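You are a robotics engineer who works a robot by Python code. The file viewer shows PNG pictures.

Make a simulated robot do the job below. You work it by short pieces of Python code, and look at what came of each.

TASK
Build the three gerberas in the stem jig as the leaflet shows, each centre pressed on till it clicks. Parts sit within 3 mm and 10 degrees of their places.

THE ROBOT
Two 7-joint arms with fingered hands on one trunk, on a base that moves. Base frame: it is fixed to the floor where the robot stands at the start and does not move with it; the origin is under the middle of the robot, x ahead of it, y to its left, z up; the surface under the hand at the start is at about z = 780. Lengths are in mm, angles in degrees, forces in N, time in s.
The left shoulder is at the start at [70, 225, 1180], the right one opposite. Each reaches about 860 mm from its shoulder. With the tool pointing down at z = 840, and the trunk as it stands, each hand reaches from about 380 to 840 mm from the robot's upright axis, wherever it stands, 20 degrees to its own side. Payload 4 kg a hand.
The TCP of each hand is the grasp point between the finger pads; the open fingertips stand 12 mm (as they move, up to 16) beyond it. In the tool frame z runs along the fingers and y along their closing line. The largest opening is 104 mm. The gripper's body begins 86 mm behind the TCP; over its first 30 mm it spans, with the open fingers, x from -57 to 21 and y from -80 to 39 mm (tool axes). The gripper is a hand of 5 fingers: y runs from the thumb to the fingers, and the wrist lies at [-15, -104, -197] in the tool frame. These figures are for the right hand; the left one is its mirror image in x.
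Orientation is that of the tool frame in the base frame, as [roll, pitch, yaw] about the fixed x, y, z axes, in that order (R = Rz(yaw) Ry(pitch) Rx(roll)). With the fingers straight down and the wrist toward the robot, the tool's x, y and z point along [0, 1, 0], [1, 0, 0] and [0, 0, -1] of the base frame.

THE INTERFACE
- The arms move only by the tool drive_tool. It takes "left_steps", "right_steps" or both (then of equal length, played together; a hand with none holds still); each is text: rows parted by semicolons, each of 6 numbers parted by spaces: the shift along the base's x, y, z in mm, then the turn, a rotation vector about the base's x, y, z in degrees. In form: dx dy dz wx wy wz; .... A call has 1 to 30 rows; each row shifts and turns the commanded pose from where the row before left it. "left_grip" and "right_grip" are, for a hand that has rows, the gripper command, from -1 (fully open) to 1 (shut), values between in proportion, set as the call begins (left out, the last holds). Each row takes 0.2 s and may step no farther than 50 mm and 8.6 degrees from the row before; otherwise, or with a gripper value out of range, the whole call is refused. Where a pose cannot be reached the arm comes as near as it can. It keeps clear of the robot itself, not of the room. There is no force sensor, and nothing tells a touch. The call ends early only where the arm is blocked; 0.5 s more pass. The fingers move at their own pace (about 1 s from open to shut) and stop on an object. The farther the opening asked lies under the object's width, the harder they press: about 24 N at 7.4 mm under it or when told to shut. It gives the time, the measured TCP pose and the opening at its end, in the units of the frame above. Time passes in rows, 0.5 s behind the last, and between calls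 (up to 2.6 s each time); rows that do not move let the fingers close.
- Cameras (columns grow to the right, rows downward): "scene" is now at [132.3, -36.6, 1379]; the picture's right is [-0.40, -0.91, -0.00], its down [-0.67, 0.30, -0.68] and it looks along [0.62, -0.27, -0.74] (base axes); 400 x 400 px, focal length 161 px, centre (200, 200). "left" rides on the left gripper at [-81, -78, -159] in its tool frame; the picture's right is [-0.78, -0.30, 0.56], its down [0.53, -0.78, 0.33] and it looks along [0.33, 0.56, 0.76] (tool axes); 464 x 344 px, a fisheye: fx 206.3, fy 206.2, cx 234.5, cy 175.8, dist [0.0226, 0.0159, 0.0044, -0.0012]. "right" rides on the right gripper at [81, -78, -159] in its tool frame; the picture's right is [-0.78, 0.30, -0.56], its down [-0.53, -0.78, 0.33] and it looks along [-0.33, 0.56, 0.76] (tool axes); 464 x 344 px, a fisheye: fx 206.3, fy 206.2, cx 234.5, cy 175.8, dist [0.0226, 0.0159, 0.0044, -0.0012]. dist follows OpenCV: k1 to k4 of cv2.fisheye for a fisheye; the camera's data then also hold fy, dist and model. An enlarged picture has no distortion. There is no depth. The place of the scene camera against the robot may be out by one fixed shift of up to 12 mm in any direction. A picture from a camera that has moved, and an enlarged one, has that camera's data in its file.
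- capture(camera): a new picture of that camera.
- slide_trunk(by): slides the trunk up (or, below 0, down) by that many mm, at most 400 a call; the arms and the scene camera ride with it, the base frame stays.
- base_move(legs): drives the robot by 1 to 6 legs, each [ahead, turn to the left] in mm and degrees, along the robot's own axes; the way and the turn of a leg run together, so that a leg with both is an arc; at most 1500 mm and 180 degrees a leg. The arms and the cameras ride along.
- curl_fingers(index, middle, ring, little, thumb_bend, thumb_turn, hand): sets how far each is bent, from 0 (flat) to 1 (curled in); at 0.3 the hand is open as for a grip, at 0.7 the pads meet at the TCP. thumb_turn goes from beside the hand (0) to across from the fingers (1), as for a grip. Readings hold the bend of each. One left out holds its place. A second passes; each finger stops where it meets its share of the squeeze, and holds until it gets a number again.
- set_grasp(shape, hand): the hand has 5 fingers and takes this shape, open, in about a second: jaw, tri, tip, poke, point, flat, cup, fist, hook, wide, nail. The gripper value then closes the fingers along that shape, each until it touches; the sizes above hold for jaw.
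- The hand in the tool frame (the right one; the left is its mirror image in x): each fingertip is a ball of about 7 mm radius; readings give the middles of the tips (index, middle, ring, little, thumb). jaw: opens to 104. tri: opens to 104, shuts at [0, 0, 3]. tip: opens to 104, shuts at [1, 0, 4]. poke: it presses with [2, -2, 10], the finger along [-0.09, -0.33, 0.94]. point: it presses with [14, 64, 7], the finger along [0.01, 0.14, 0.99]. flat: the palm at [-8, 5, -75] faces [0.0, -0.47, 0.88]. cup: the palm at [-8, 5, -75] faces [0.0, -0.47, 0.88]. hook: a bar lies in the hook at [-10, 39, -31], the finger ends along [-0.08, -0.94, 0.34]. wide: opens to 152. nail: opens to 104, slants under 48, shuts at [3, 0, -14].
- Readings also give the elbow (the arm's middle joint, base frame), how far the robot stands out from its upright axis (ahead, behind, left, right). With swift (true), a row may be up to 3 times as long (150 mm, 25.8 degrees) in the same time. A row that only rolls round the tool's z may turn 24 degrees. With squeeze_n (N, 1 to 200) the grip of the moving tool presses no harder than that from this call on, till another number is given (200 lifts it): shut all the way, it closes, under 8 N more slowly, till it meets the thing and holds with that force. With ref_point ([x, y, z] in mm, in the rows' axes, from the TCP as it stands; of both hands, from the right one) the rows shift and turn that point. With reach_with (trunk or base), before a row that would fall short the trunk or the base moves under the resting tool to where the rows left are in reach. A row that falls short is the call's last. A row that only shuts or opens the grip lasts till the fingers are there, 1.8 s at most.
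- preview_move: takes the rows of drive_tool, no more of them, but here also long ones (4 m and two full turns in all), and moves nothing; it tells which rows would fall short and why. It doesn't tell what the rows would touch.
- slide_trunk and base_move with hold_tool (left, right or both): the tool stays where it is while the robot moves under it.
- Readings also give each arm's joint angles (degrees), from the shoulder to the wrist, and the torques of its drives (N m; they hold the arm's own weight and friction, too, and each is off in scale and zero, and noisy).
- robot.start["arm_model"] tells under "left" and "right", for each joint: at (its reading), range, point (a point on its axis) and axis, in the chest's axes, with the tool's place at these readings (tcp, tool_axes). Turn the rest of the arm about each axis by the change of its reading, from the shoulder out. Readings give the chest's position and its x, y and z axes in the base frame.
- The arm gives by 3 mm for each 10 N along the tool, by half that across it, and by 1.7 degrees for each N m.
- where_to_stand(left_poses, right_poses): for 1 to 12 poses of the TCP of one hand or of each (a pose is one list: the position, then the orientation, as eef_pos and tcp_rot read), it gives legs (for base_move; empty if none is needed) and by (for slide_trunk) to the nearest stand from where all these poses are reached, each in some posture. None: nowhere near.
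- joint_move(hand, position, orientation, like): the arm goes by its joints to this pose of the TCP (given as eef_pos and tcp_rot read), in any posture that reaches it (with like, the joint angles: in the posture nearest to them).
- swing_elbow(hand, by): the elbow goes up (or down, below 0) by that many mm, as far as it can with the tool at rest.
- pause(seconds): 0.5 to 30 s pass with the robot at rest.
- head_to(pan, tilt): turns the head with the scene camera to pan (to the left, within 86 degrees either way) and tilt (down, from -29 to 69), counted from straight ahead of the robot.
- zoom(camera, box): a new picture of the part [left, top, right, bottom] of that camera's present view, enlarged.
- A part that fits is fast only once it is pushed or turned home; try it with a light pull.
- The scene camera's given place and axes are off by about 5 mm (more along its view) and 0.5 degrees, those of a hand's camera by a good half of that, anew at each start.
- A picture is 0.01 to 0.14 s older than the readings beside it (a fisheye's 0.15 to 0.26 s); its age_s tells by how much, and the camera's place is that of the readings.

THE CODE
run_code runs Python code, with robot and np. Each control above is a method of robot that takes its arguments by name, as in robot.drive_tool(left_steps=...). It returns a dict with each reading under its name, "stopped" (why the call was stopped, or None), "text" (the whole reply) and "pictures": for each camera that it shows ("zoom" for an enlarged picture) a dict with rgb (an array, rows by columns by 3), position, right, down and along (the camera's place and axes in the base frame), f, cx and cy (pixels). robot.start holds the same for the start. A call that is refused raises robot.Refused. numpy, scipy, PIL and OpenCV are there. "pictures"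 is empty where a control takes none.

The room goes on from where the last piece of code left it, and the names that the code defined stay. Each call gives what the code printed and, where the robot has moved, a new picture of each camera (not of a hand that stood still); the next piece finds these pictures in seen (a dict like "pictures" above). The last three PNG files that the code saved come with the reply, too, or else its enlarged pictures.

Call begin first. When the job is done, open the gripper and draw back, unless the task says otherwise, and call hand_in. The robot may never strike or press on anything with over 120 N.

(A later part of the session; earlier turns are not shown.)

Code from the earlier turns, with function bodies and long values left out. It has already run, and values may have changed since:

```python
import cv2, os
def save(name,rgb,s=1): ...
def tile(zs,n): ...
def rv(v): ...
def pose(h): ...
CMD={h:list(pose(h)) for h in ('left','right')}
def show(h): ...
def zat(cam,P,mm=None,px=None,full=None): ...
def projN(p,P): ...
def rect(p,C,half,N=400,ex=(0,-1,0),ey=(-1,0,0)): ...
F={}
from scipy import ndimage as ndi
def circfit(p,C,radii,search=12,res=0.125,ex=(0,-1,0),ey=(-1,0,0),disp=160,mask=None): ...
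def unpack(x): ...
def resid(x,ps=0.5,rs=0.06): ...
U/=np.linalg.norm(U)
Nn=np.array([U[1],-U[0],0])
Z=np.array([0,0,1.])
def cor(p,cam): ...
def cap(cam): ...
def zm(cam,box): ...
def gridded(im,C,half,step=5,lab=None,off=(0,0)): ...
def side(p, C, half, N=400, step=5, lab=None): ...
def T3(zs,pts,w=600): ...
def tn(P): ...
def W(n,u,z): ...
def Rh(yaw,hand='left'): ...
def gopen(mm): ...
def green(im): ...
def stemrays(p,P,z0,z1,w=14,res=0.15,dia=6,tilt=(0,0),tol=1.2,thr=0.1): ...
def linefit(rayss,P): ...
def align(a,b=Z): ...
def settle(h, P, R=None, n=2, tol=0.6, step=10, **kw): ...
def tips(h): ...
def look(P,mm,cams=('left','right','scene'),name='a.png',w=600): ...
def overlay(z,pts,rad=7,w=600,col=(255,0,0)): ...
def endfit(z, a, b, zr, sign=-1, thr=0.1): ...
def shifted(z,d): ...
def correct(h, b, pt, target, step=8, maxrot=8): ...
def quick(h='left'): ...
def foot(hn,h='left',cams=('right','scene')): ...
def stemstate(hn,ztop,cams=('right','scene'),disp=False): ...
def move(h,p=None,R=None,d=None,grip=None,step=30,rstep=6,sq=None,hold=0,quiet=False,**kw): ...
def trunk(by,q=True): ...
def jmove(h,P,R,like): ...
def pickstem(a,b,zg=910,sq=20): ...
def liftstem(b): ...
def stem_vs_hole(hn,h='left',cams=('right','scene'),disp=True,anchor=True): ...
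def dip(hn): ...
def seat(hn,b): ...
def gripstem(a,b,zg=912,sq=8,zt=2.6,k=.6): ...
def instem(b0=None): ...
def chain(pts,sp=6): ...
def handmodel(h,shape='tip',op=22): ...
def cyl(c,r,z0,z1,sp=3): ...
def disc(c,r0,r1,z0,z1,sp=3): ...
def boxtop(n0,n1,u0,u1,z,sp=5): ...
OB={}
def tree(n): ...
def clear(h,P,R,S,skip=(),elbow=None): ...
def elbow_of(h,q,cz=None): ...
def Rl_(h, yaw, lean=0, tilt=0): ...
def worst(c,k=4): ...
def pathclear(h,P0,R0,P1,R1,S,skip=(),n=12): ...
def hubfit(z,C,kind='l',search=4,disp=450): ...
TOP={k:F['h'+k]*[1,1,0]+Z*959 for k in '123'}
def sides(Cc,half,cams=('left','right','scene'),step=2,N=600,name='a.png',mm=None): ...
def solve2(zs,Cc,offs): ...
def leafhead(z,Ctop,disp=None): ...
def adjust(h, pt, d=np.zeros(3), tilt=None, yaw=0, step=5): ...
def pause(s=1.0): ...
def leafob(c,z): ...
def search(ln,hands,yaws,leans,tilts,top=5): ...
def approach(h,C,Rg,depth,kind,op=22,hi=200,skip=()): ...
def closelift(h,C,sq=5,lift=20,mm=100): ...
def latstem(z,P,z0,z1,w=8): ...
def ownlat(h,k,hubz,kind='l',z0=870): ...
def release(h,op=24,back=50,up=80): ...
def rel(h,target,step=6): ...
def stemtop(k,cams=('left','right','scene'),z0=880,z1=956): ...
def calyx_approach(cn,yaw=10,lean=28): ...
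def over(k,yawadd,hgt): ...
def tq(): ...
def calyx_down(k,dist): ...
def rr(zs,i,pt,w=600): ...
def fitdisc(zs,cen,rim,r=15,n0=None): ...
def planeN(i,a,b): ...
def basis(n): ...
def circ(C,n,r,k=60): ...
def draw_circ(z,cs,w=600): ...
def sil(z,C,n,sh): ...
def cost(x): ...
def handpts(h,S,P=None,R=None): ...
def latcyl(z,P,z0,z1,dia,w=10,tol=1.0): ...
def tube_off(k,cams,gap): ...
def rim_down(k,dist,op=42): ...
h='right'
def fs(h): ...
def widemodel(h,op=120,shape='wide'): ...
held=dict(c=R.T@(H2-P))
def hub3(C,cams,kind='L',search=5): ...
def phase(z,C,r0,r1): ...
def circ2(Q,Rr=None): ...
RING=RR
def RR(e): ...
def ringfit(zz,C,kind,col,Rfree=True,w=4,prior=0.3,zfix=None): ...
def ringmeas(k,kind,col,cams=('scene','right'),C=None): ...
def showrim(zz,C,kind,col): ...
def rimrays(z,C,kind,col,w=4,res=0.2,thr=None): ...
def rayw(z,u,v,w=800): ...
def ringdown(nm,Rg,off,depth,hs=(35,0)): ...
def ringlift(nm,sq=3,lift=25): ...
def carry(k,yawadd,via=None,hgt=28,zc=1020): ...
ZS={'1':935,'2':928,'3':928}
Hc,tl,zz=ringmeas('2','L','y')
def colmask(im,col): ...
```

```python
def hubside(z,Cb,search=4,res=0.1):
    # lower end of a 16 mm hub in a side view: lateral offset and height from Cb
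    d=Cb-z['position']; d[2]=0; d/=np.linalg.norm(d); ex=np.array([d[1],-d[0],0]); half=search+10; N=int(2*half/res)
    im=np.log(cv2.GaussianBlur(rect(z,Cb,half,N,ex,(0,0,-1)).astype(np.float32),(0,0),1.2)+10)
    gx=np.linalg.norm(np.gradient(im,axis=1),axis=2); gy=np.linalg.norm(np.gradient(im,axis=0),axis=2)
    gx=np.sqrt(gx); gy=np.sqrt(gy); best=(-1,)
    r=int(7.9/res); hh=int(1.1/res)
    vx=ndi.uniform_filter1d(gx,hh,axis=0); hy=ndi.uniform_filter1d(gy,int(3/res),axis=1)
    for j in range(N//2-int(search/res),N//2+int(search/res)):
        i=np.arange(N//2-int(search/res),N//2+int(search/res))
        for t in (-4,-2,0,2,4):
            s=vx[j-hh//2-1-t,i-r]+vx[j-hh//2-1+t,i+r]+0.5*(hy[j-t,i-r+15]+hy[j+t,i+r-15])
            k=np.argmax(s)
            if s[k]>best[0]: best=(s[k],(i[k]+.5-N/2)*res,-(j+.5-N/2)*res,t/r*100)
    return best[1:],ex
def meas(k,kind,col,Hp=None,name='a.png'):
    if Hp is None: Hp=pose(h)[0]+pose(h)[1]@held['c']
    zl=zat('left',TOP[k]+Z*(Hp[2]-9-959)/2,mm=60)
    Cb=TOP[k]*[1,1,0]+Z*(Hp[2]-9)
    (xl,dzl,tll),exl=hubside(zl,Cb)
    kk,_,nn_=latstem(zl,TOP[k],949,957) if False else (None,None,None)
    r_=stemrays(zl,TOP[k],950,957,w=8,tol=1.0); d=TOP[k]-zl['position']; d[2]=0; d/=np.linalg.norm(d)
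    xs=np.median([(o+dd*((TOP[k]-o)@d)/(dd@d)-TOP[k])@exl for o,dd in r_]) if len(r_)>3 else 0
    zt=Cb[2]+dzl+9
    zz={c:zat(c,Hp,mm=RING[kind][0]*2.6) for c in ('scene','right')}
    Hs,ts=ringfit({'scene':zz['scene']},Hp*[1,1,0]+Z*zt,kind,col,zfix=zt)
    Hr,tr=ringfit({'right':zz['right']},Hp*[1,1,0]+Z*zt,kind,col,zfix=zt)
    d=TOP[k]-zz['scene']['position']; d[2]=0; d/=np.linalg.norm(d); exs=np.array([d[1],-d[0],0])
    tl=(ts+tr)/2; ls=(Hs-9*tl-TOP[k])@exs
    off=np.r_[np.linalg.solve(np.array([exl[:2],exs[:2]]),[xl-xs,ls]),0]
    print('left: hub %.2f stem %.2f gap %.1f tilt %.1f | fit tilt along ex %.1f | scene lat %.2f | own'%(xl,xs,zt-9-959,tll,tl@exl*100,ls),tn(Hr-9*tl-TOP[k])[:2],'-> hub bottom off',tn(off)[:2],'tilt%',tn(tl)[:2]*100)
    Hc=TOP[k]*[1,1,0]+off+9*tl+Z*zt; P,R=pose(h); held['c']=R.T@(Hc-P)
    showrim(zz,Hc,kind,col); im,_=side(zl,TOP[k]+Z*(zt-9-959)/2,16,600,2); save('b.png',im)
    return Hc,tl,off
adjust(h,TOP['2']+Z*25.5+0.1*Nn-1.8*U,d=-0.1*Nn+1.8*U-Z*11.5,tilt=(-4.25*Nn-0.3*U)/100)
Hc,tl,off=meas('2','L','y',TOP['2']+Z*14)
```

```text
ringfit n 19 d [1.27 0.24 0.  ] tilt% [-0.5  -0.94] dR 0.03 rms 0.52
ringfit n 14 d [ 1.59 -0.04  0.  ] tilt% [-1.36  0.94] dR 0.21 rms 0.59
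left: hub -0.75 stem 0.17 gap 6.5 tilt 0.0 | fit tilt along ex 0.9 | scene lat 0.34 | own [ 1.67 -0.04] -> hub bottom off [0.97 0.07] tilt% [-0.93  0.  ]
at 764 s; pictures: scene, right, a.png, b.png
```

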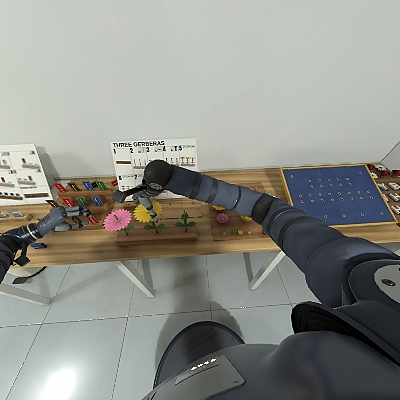

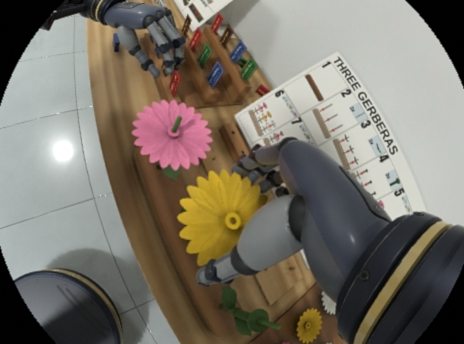

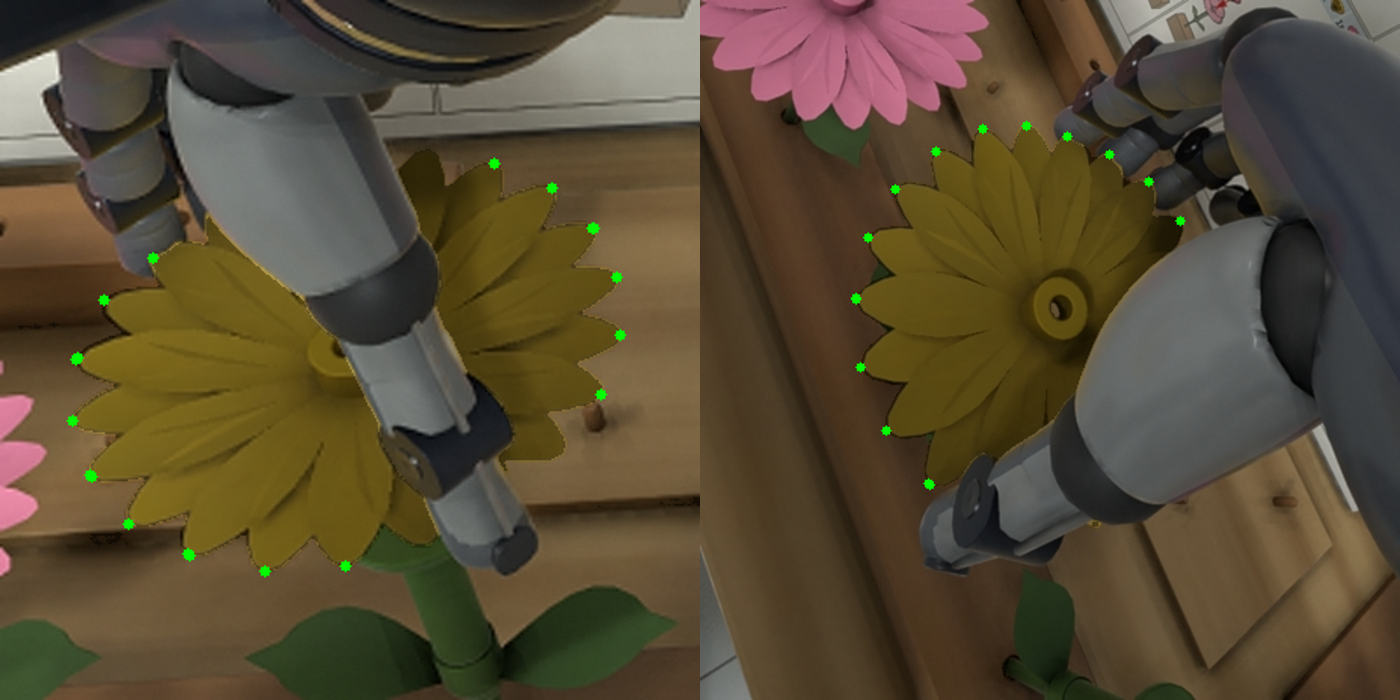

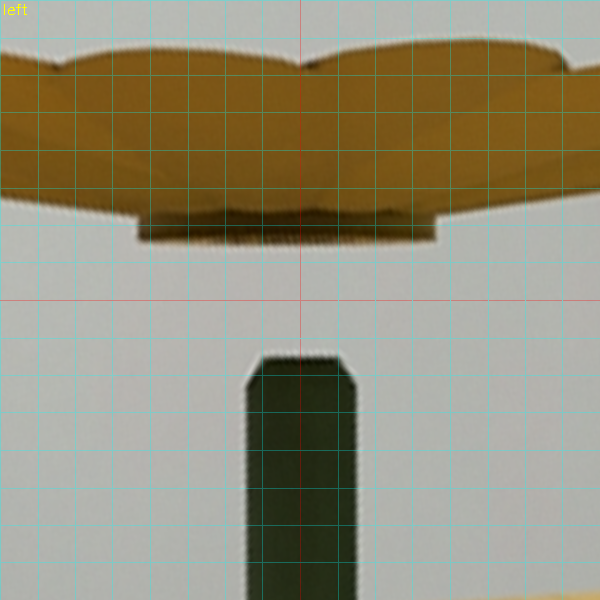

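```python
def thread(k,Hc,off,kind):
    tq(); move(h,d=-off*[1,1,0]-Z*(Hc[2]-970.5),step=2,quiet=True); move(h,d=-Z*9,step=2,quiet=True); pause(0.6); tq(); fs(h)
    zs=look(TOP[k],RING[kind][0]*2.6,name='b.png')
    zs=sides(TOP[k],20,cams=('left',),step=2,N=600)
thread('2',Hc,off*0.7,'L')
```

```text
[13.28  0.09  4.18  5.53 -0.27  0.7   0.09] [523.57 186.86 974.1 ]
[13.3  -0.41  4.15  5.79 -0.27  0.7   0.08] [523.82 187.06 961.2 ]
wide [0.36, 0.35, 0.38, 0.41, 0.33, 0.98] [  5.7  51.6   4.  -10.8  52.3   4.5 -28.5  48.4   0.4 -42.3  45.7 -14.    0.3 -57.6   2.5] 92.1
left ex [-0.92 -0.38] elev -0 dist 371
at 767 s; pictures: scene, right, b.png, a.png
```

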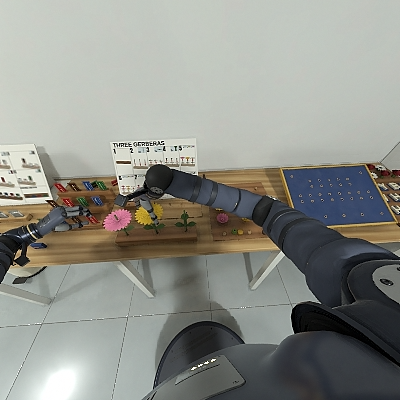

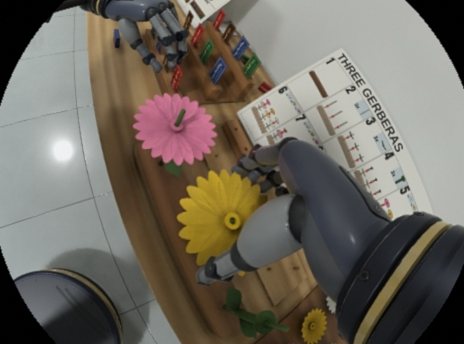

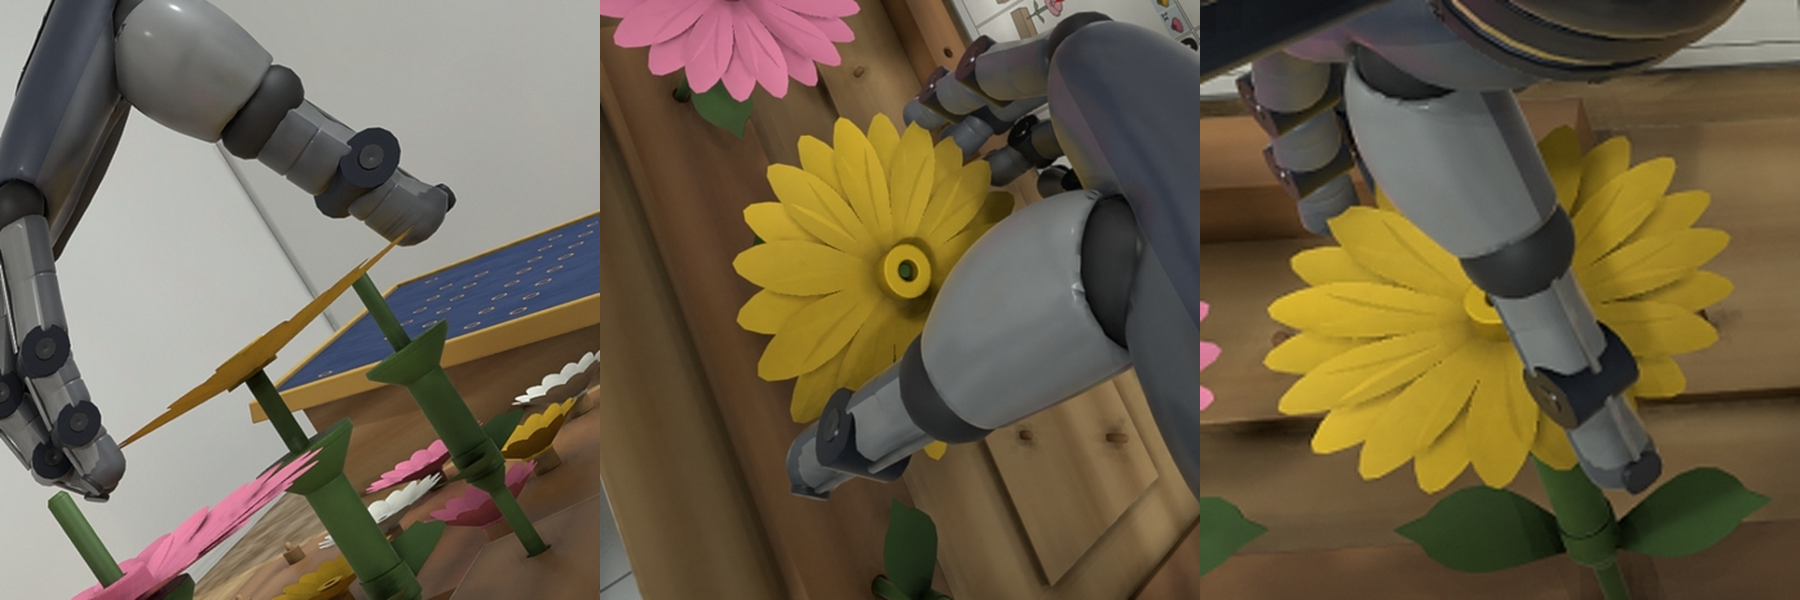

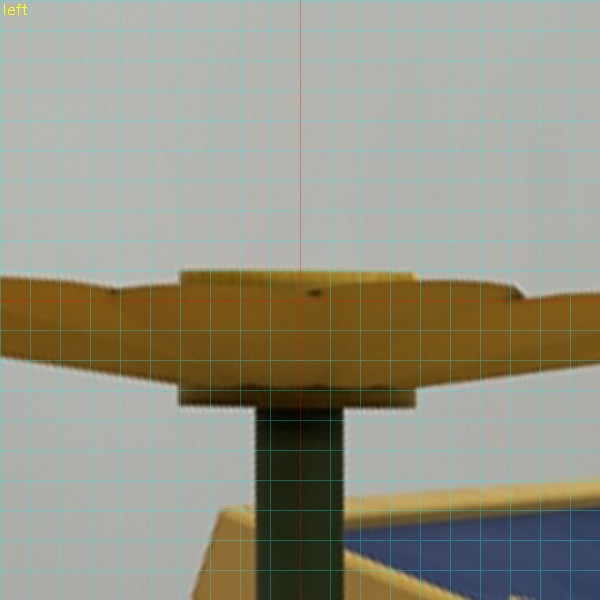

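```python
def setdown(k,dist,opengrip,z0,cams=('left','right'),lift=70,mm=140):
    move(h,d=-Z*(dist-3),step=4,quiet=True); pause(0.6); tq()
    try:
        a,b=stemtop(k,cams,z0,957); e=(F['h'+k]-a)*[1,1,0]-0.5*Nn-0.7*U
        e=e*0.8*min(1,4/max(np.linalg.norm(e),1e-6))
    except Exception as ex_: print(ex_); e=np.zeros(3)
    move(h,d=-Z*3+e,step=1.5,quiet=True); pause(0.5); tq()
    move(h,grip=opengrip,hold=4,quiet=True); pause(0.6); fs(h)
    move(h,d=Z*lift,step=10,quiet=True); pause(0.8)
    zs=look(TOP[k]-Z*20,mm,name='b.png')
    zs=sides(TOP[k]-Z*20,25,cams=('left',),step=2,N=600)
    a,b=stemtop(k,cams,z0,957)
setdown('2',29,-0.62,938)
```

```text
[13.41 -0.64  4.14  6.29 -0.29  0.72  0.05] [522.82 185.73 935.4 ]
2 top-hole [-1.03 -1.39] tilt% [-0.01 -0.87] [(38, 0.0, 0.04), (38, -0.0, 0.03)]
[13.33 -0.36  4.12  6.35 -0.28  0.7   0.07] [522.16 186.66 932.8 ]
wide [0.25, 0.25, 0.24, 0.18, 0.0, 0.99] [  6.1  68.2  -2.8 -11.   69.2  -2.4 -27.4  69.   -5.  -43.   66.5 -25.8   1.6 -68.4  -3.9] 123.3
left ex [-0.92 -0.38] elev 3 dist 371
2 top-hole [-0.71 -0.55] tilt% [ 0.26 -0.13] [(38, -0.0, 0.03), (38, -0.0, 0.02)]
at 776 s; pictures: scene, right, b.png, a.png
```

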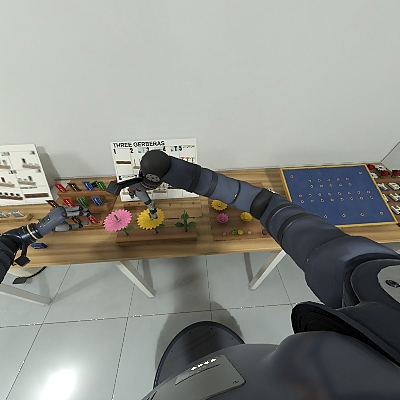

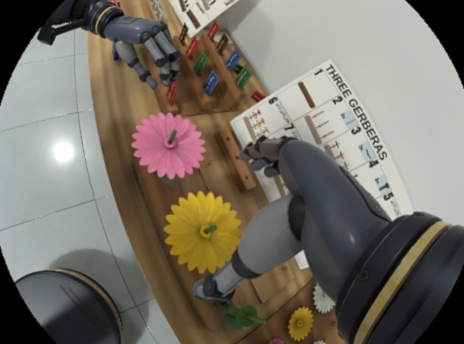

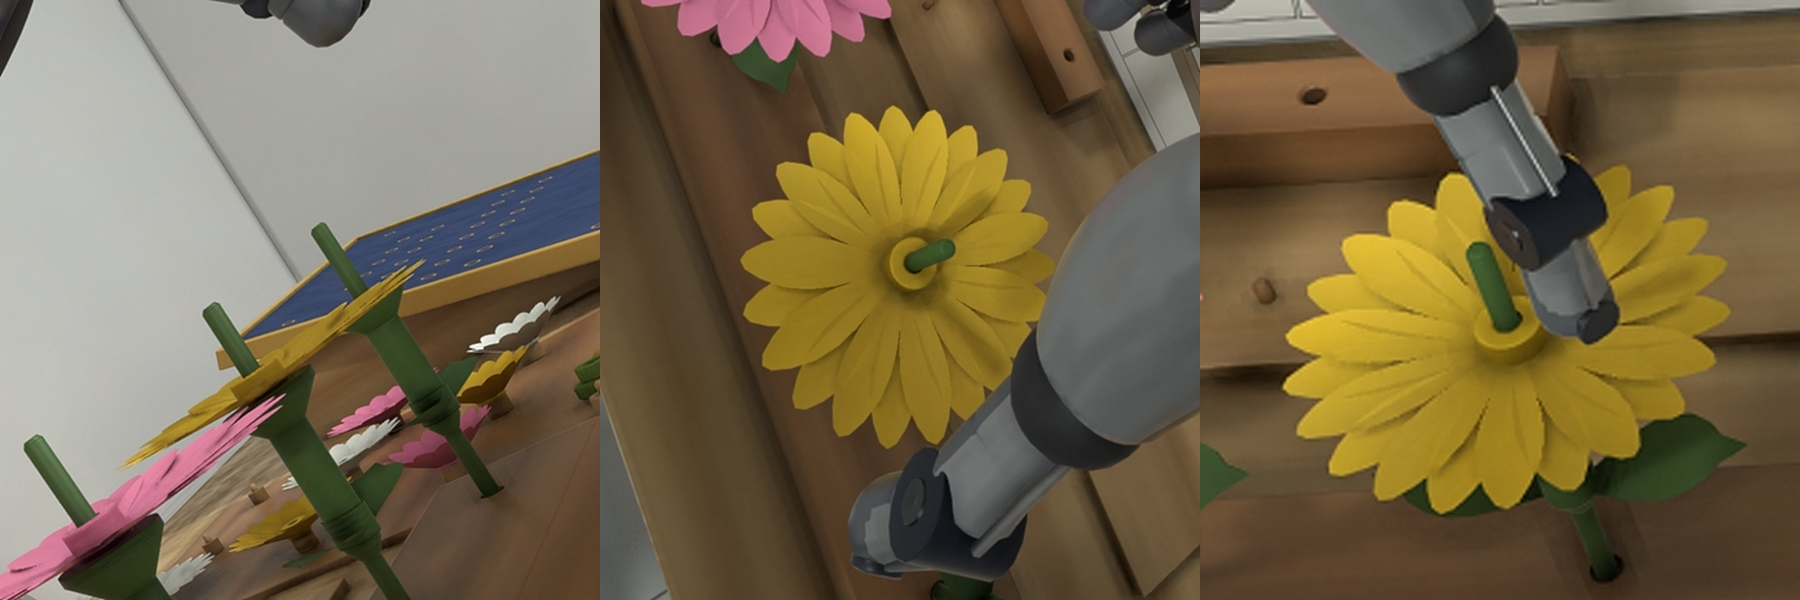

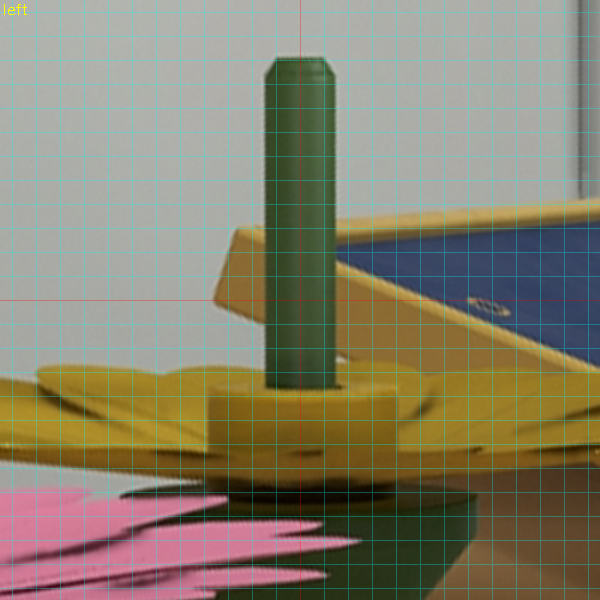

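```python
OB['L2']=disc(F['h2'],8,52,926,931); ZS['2']=935
move(h,d=Z*20,quiet=True)
Rg=Rl_('right',35,4); Pg=F['Lw']-Z*4.0-Rg@[-4.5,0,2.8]
print(pathclear(h,CMD[h][0],CMD[h][1],Pg+Z*200,Rg,widemodel(h,122)),pathclear(h,Pg+Z*200,Rg,Pg,Rg,widemodel(h,122),skip=('Lw',)))
move(h,Pg+Z*200,Rg,step=30,quiet=True); move(h,Pg+Z*80,step=30)
zs=ringdown('Lw',Rg,[-4.5,0,2.8],4.0)
```

```text
[('leaflet', 56.8), ('stem3', 59.6), ('stem2', 82.9), ('L2', 86.8), ('L1', 91.2)] [('table', 15.4), ('My', 18.3), ('leaflet', 43.0), ('Mw', 44.0), ('Sp', 113.1)]
right t 781.0 pos [ 697.7 -372.7  884.6] err [-3.92  0.6  -2.17] rerr [ 0.2  -0.36  0.21] open 123.3 q [ 53.  39. -39.  54.  66. -57. -16.]
hub in own cam [-0.54  1.03  0.  ] 0.28
corr [3.57 1.63 1.67]
corr [-0.66  0.09 -0.13]
miss [ 0.44  1.65 -0.97]
[14.75  3.52  2.55  6.86  0.29  0.72  0.06] [ 787.68 -107.3   805.8 ]
at 786 s; pictures: scene, right, a.png
```

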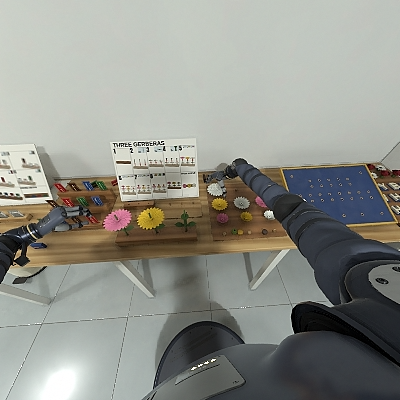

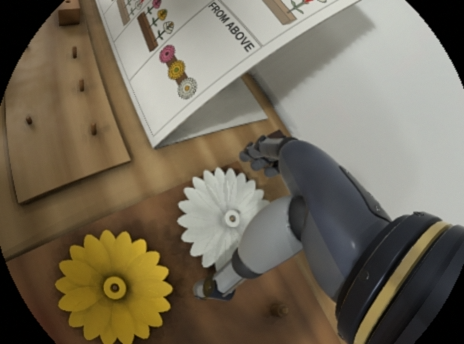

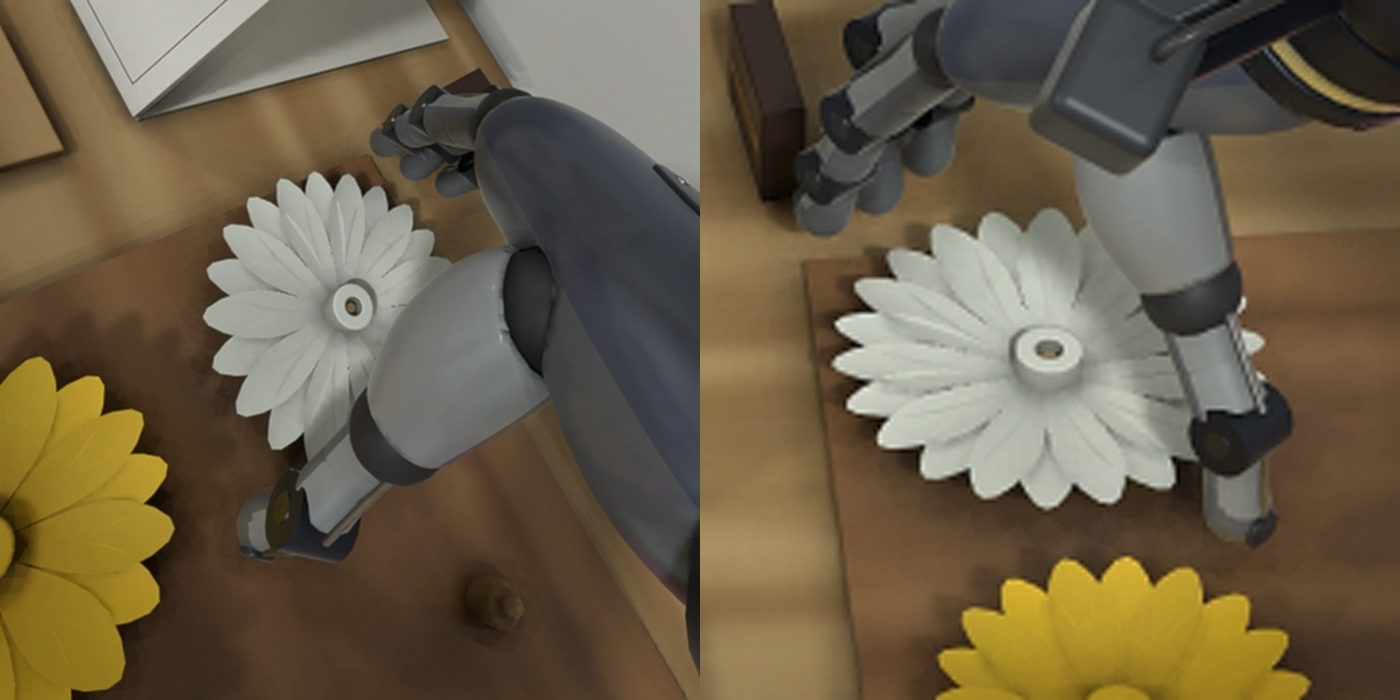

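```python
zs=ringlift('Lw',lift=40); OB.pop('Lw',None)
z=zat('scene',W(870,-55,790),mm=140); save('b.png',z['rgb'])
```

```text
wide [0.36, 0.37, 0.39, 0.28, 0.34, 0.98] [  5.9  52.3   3.6 -10.4  51.6   4.6 -26.9  47.9   0.2 -43.2  59.  -21.    0.2 -58.2   2.3] 89.8
wide [0.36, 0.37, 0.4, 0.28, 0.31, 0.97] [  5.7  51.    3.9 -11.1  50.    4.  -27.2  47.4  -0.3 -43.2  59.  -21.    0.4 -59.1   2.3] 95.0
ringfit n 21 d [-1.75  0.65 -0.15] tilt% [-6.34  2.2 ] dR -0.45 rms 1.19
in tool [-3.87 -2.94 -2.03]
at 794 s; pictures: scene, right, a.png, b.png
```

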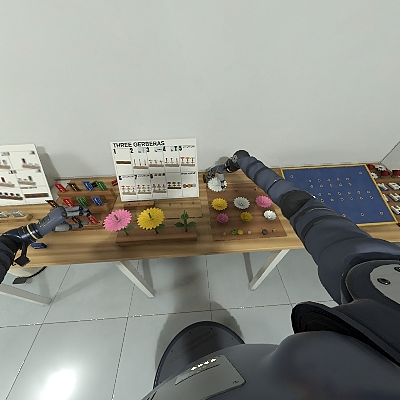

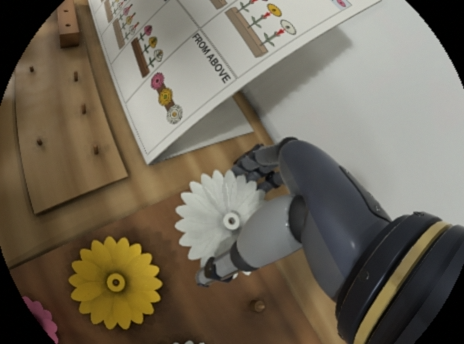

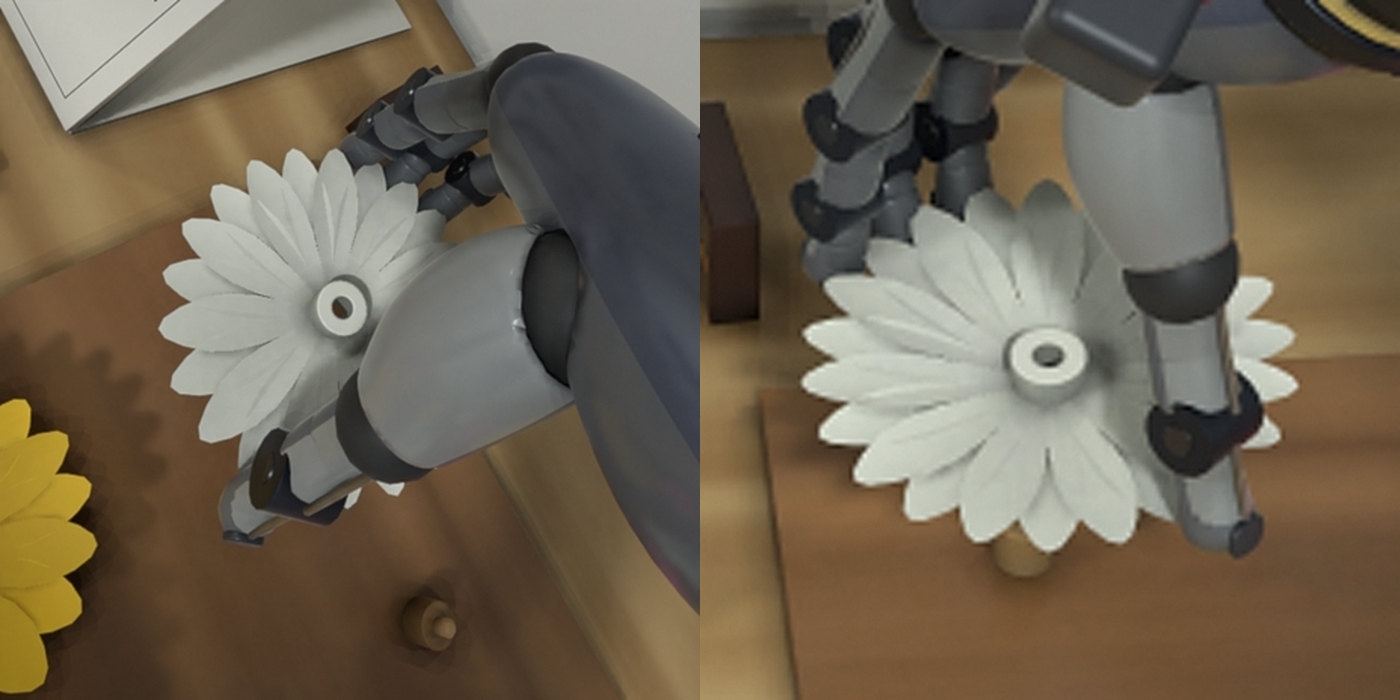

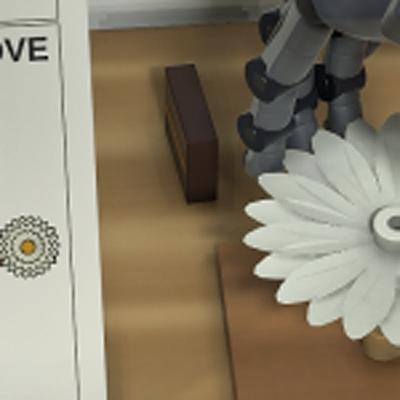

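```python
held['c']=np.array([-4.2,-2.5,-2.])
carry('3',0,hgt=24)
def meas(k,kind,col,Hp=None,name='a.png'):
    if Hp is None: Hp=pose(h)[0]+pose(h)[1]@held['c']
    zl=zat('left',TOP[k]+Z*(Hp[2]-9-959)/2,mm=60)
    Cb=TOP[k]*[1,1,0]+Z*(Hp[2]-9)
    (xl,dzl,tll),exl=hubside(zl,Cb)
    r_=stemrays(zl,TOP[k],950,957,w=8,tol=1.0); d=TOP[k]-zl['position']; d[2]=0; d/=np.linalg.norm(d)
    xs=np.median([(o+dd*((TOP[k]-o)@d)/(dd@d)-TOP[k])@exl for o,dd in r_]) if len(r_)>3 else 0
    zt=Cb[2]+dzl+9; H0=Hp*[1,1,0]+Z*zt
    zz={c:zat(c,Hp,mm=RING[kind][0]*2.6) for c in ('scene','right')}
    Hs,ts=ringfit({'scene':zz['scene']},H0,kind,col,zfix=zt)
    Hr,tr=ringfit({'right':zz['right']},H0,kind,col,zfix=zt)
    d=TOP[k]-zz['scene']['position']; d[2]=0; d/=np.linalg.norm(d); exs=np.array([d[1],-d[0],0])
    tl=(ts+tr)/2; ls=(Hs-9*tl-TOP[k])@exs
    Hh,sc,dd=hubfit(zat('scene',H0,mm=45),H0,'L',4,disp=600); lh=(Hh-9*tl-TOP[k])@exs
    if sc>0.17: ls=lh if col=='w' else (ls+lh)/2
    off=np.r_[np.linalg.solve(np.array([exl[:2],exs[:2]]),[xl-xs,ls]),0]
    print('left: hub %.2f stem %.2f gap %.1f tilt %.1f | fit tilt along ex %.1f | scene lat %.2f (hub %.2f sc %.2f) | own'%(xl,xs,zt-9-959,tll,tl@exl*100,ls,lh,sc),tn(Hr-9*tl-TOP[k])[:2],'-> hub bottom off',tn(off)[:2],'tilt%',tn(tl)[:2]*100)
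    Hc=TOP[k]*[1,1,0]+off+9*tl+Z*zt; P,R=pose(h); held['c']=R.T@(Hc-P)
    showrim(zz,Hc,kind,col); im,_=side(zl,TOP[k]+Z*(zt-9-959)/2,16,600,2); save('b.png',tile([im,dd],2))
    return Hc,tl,off
Hc,tl,off=meas('3','L','w')
```

```text
3 top-hole [ 2.92 -4.5 ] tilt% [ 2.44 -2.59] [(56, 0.0, 0.04), (27, -0.0, 0.05)]
right miss [ 0.36 -0.07 -0.7 ]
right t 802.6 pos [ 514.7 -128.6  980.6] err [-3.77  0.41 -2.  ] rerr [ 0.12 -0.07  0.13] open 93.9 q [ 49.  42. -50. 120.  44. -83.  46.]
wide [0.36, 0.37, 0.41, 0.28, 0.31, 0.97] [  5.7  51.    3.9 -11.1  50.    4.  -27.9  46.   -0.2 -43.2  59.  -21.    0.1 -59.2   1.8] 93.9
ringfit n 16 d [-0.21 -1.21 -0.  ] tilt% [-11.16   6.98] dR -0.30 rms 0.43
ringfit n 9 d [-1.36 -0.52 -0.  ] tilt% [-8.21  2.22] dR -0.35 rms 0.28
left: hub 0.15 stem 0.10 gap 13.9 tilt 5.1 | fit tilt along ex 7.9 | scene lat 1.89 (hub 1.89 sc 0.21) | own [-0.11 -1.01] -> hub bottom off [ 0.52 -1.85] tilt% [-9.69  4.6 ]
at 803 s; pictures: scene, right, a.png, b.png
```

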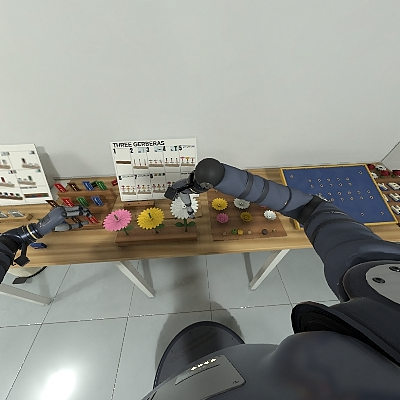

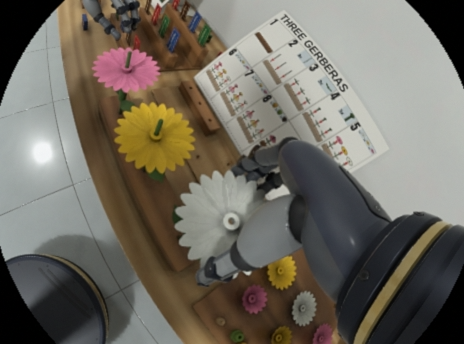

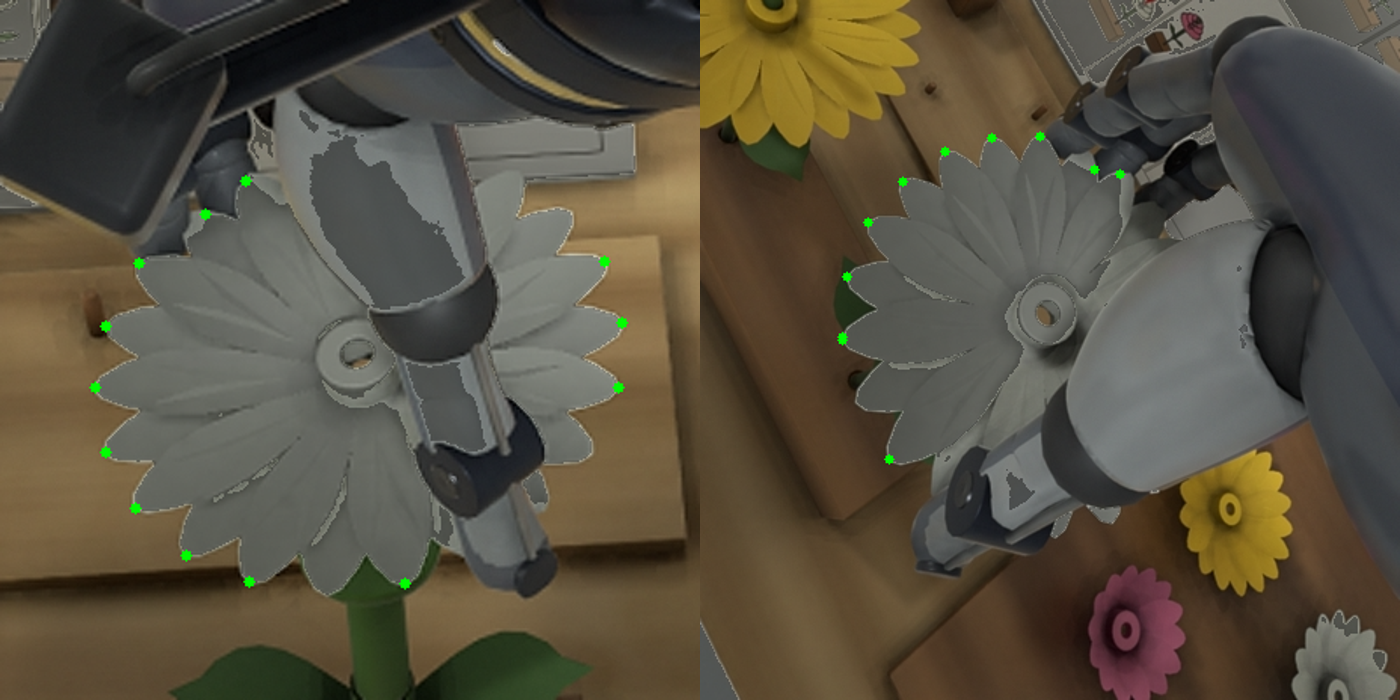

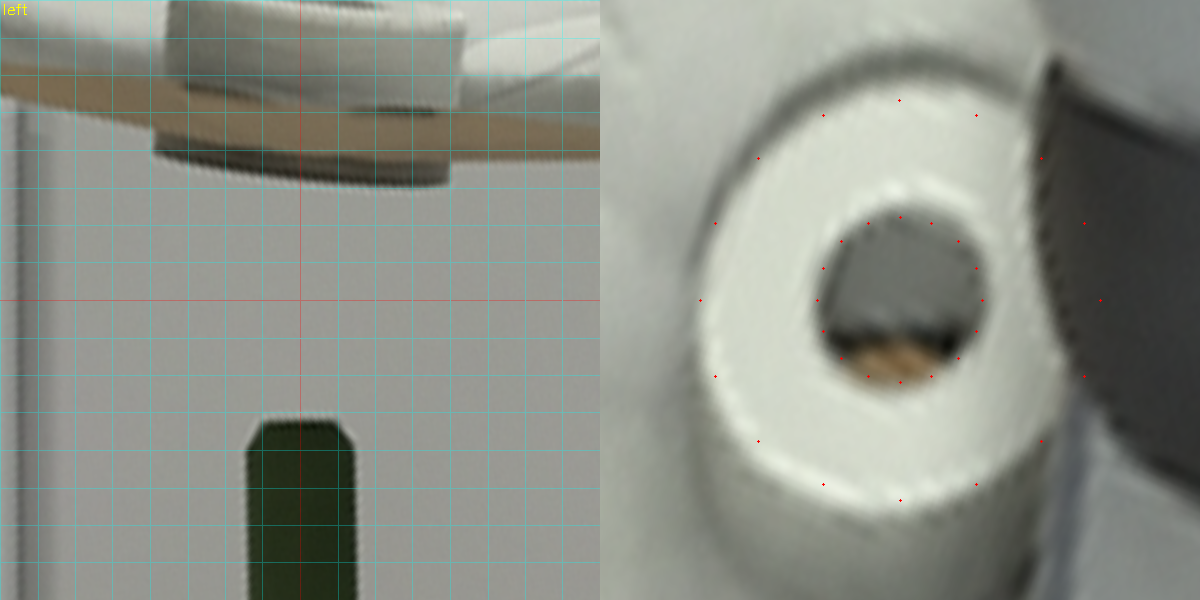

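```python
adjust(h,Hc-9*tl-9*Z,d=-off-Z*(Hc[2]-9-964.5),tilt=(-12*Nn+6*U)/100); show(h); fs(h)
Hc,tl,off=meas('3','L','w',TOP['3']+Z*14.5)
```

```text
right t 804.5 pos [ 515.6 -126.4  972.9] err [-3.75  1.46 -1.66] rerr [ 0.31 -0.42  0.12] open 93.0 q [ 47.  42. -47. 116.  51. -80.  44.]
wide [0.36, 0.38, 0.41, 0.28, 0.32, 0.97] [  5.7  51.    3.9 -12.3  48.9   3.8 -27.9  44.3   0.1 -43.2  59.  -21.    0.7 -59.2   2. ] 93.0
ringfit n 13 d [0.28 0.17 0.  ] tilt% [-1.36  1.92] dR -0.12 rms 1.01
ringfit n 9 d [ 0.47  0.21 -0.  ] tilt% [-0.67 -3.58] dR -0.85 rms 1.03
left: hub -0.15 stem 0.18 gap 5.8 tilt 2.5 | fit tilt along ex 1.2 | scene lat -0.27 (hub -0.27 sc 0.27) | own [0.57 0.29] -> hub bottom off [0.25 0.3 ] tilt% [-1.02 -0.83]
at 805 s; pictures: scene, right, a.png, b.png
```

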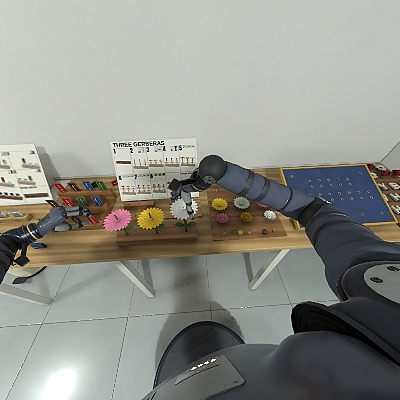

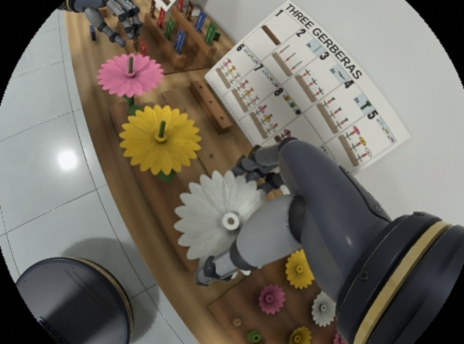

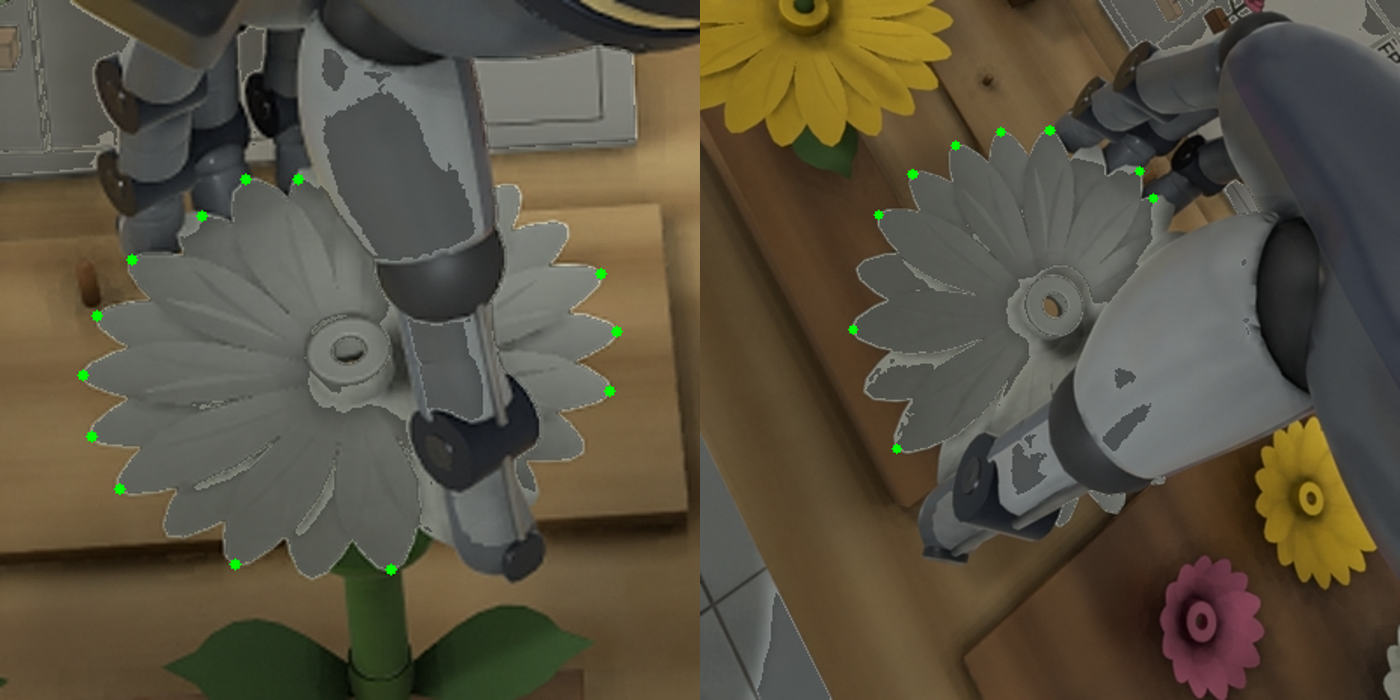

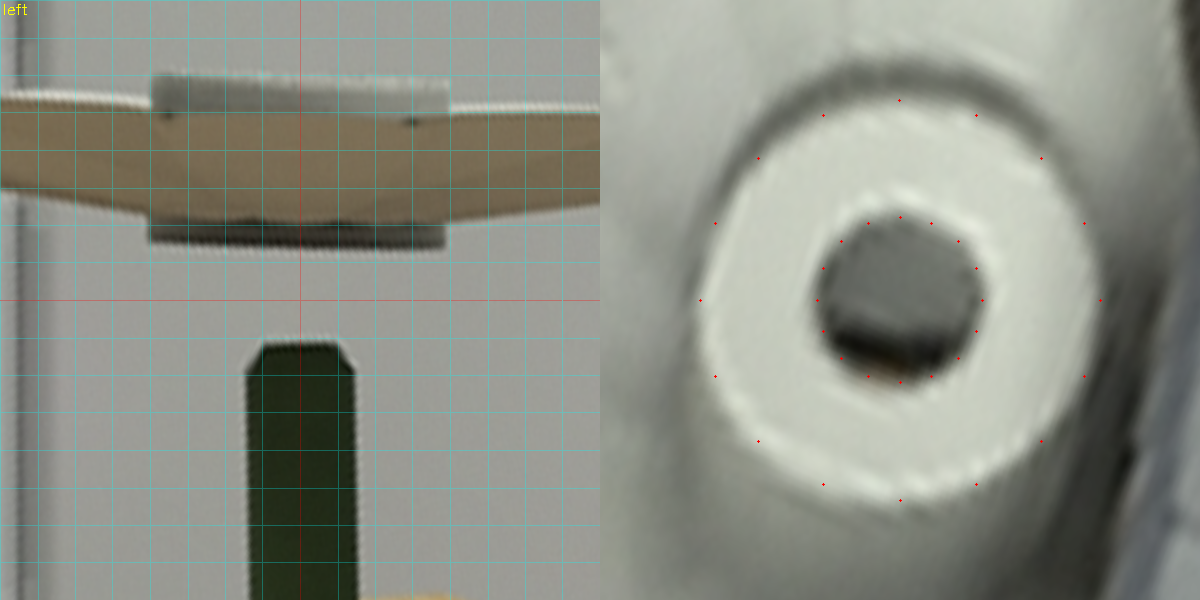

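```python
thread('3',Hc,off*0.5,'L')
```

```text
[11.24  1.79  4.66  4.81 -0.19  0.72  0.08] [527.6   58.82 972.9 ]
[11.12  1.43  4.41  5.28 -0.22  0.73  0.01] [526.61  58.03 961.1 ]
wide [0.69, 0.7, 0.7, 0.44, 0.64, 1.0] [  5.9   6.6   4.2 -11.    6.6   4.  -26.4   4.7  -0.1 -43.2  42.7 -12.7  -0.3 -15.1   3.4] 6.5
left ex [-0.96 -0.29] elev -0 dist 493
at 808 s; pictures: scene, right, b.png, a.png
```

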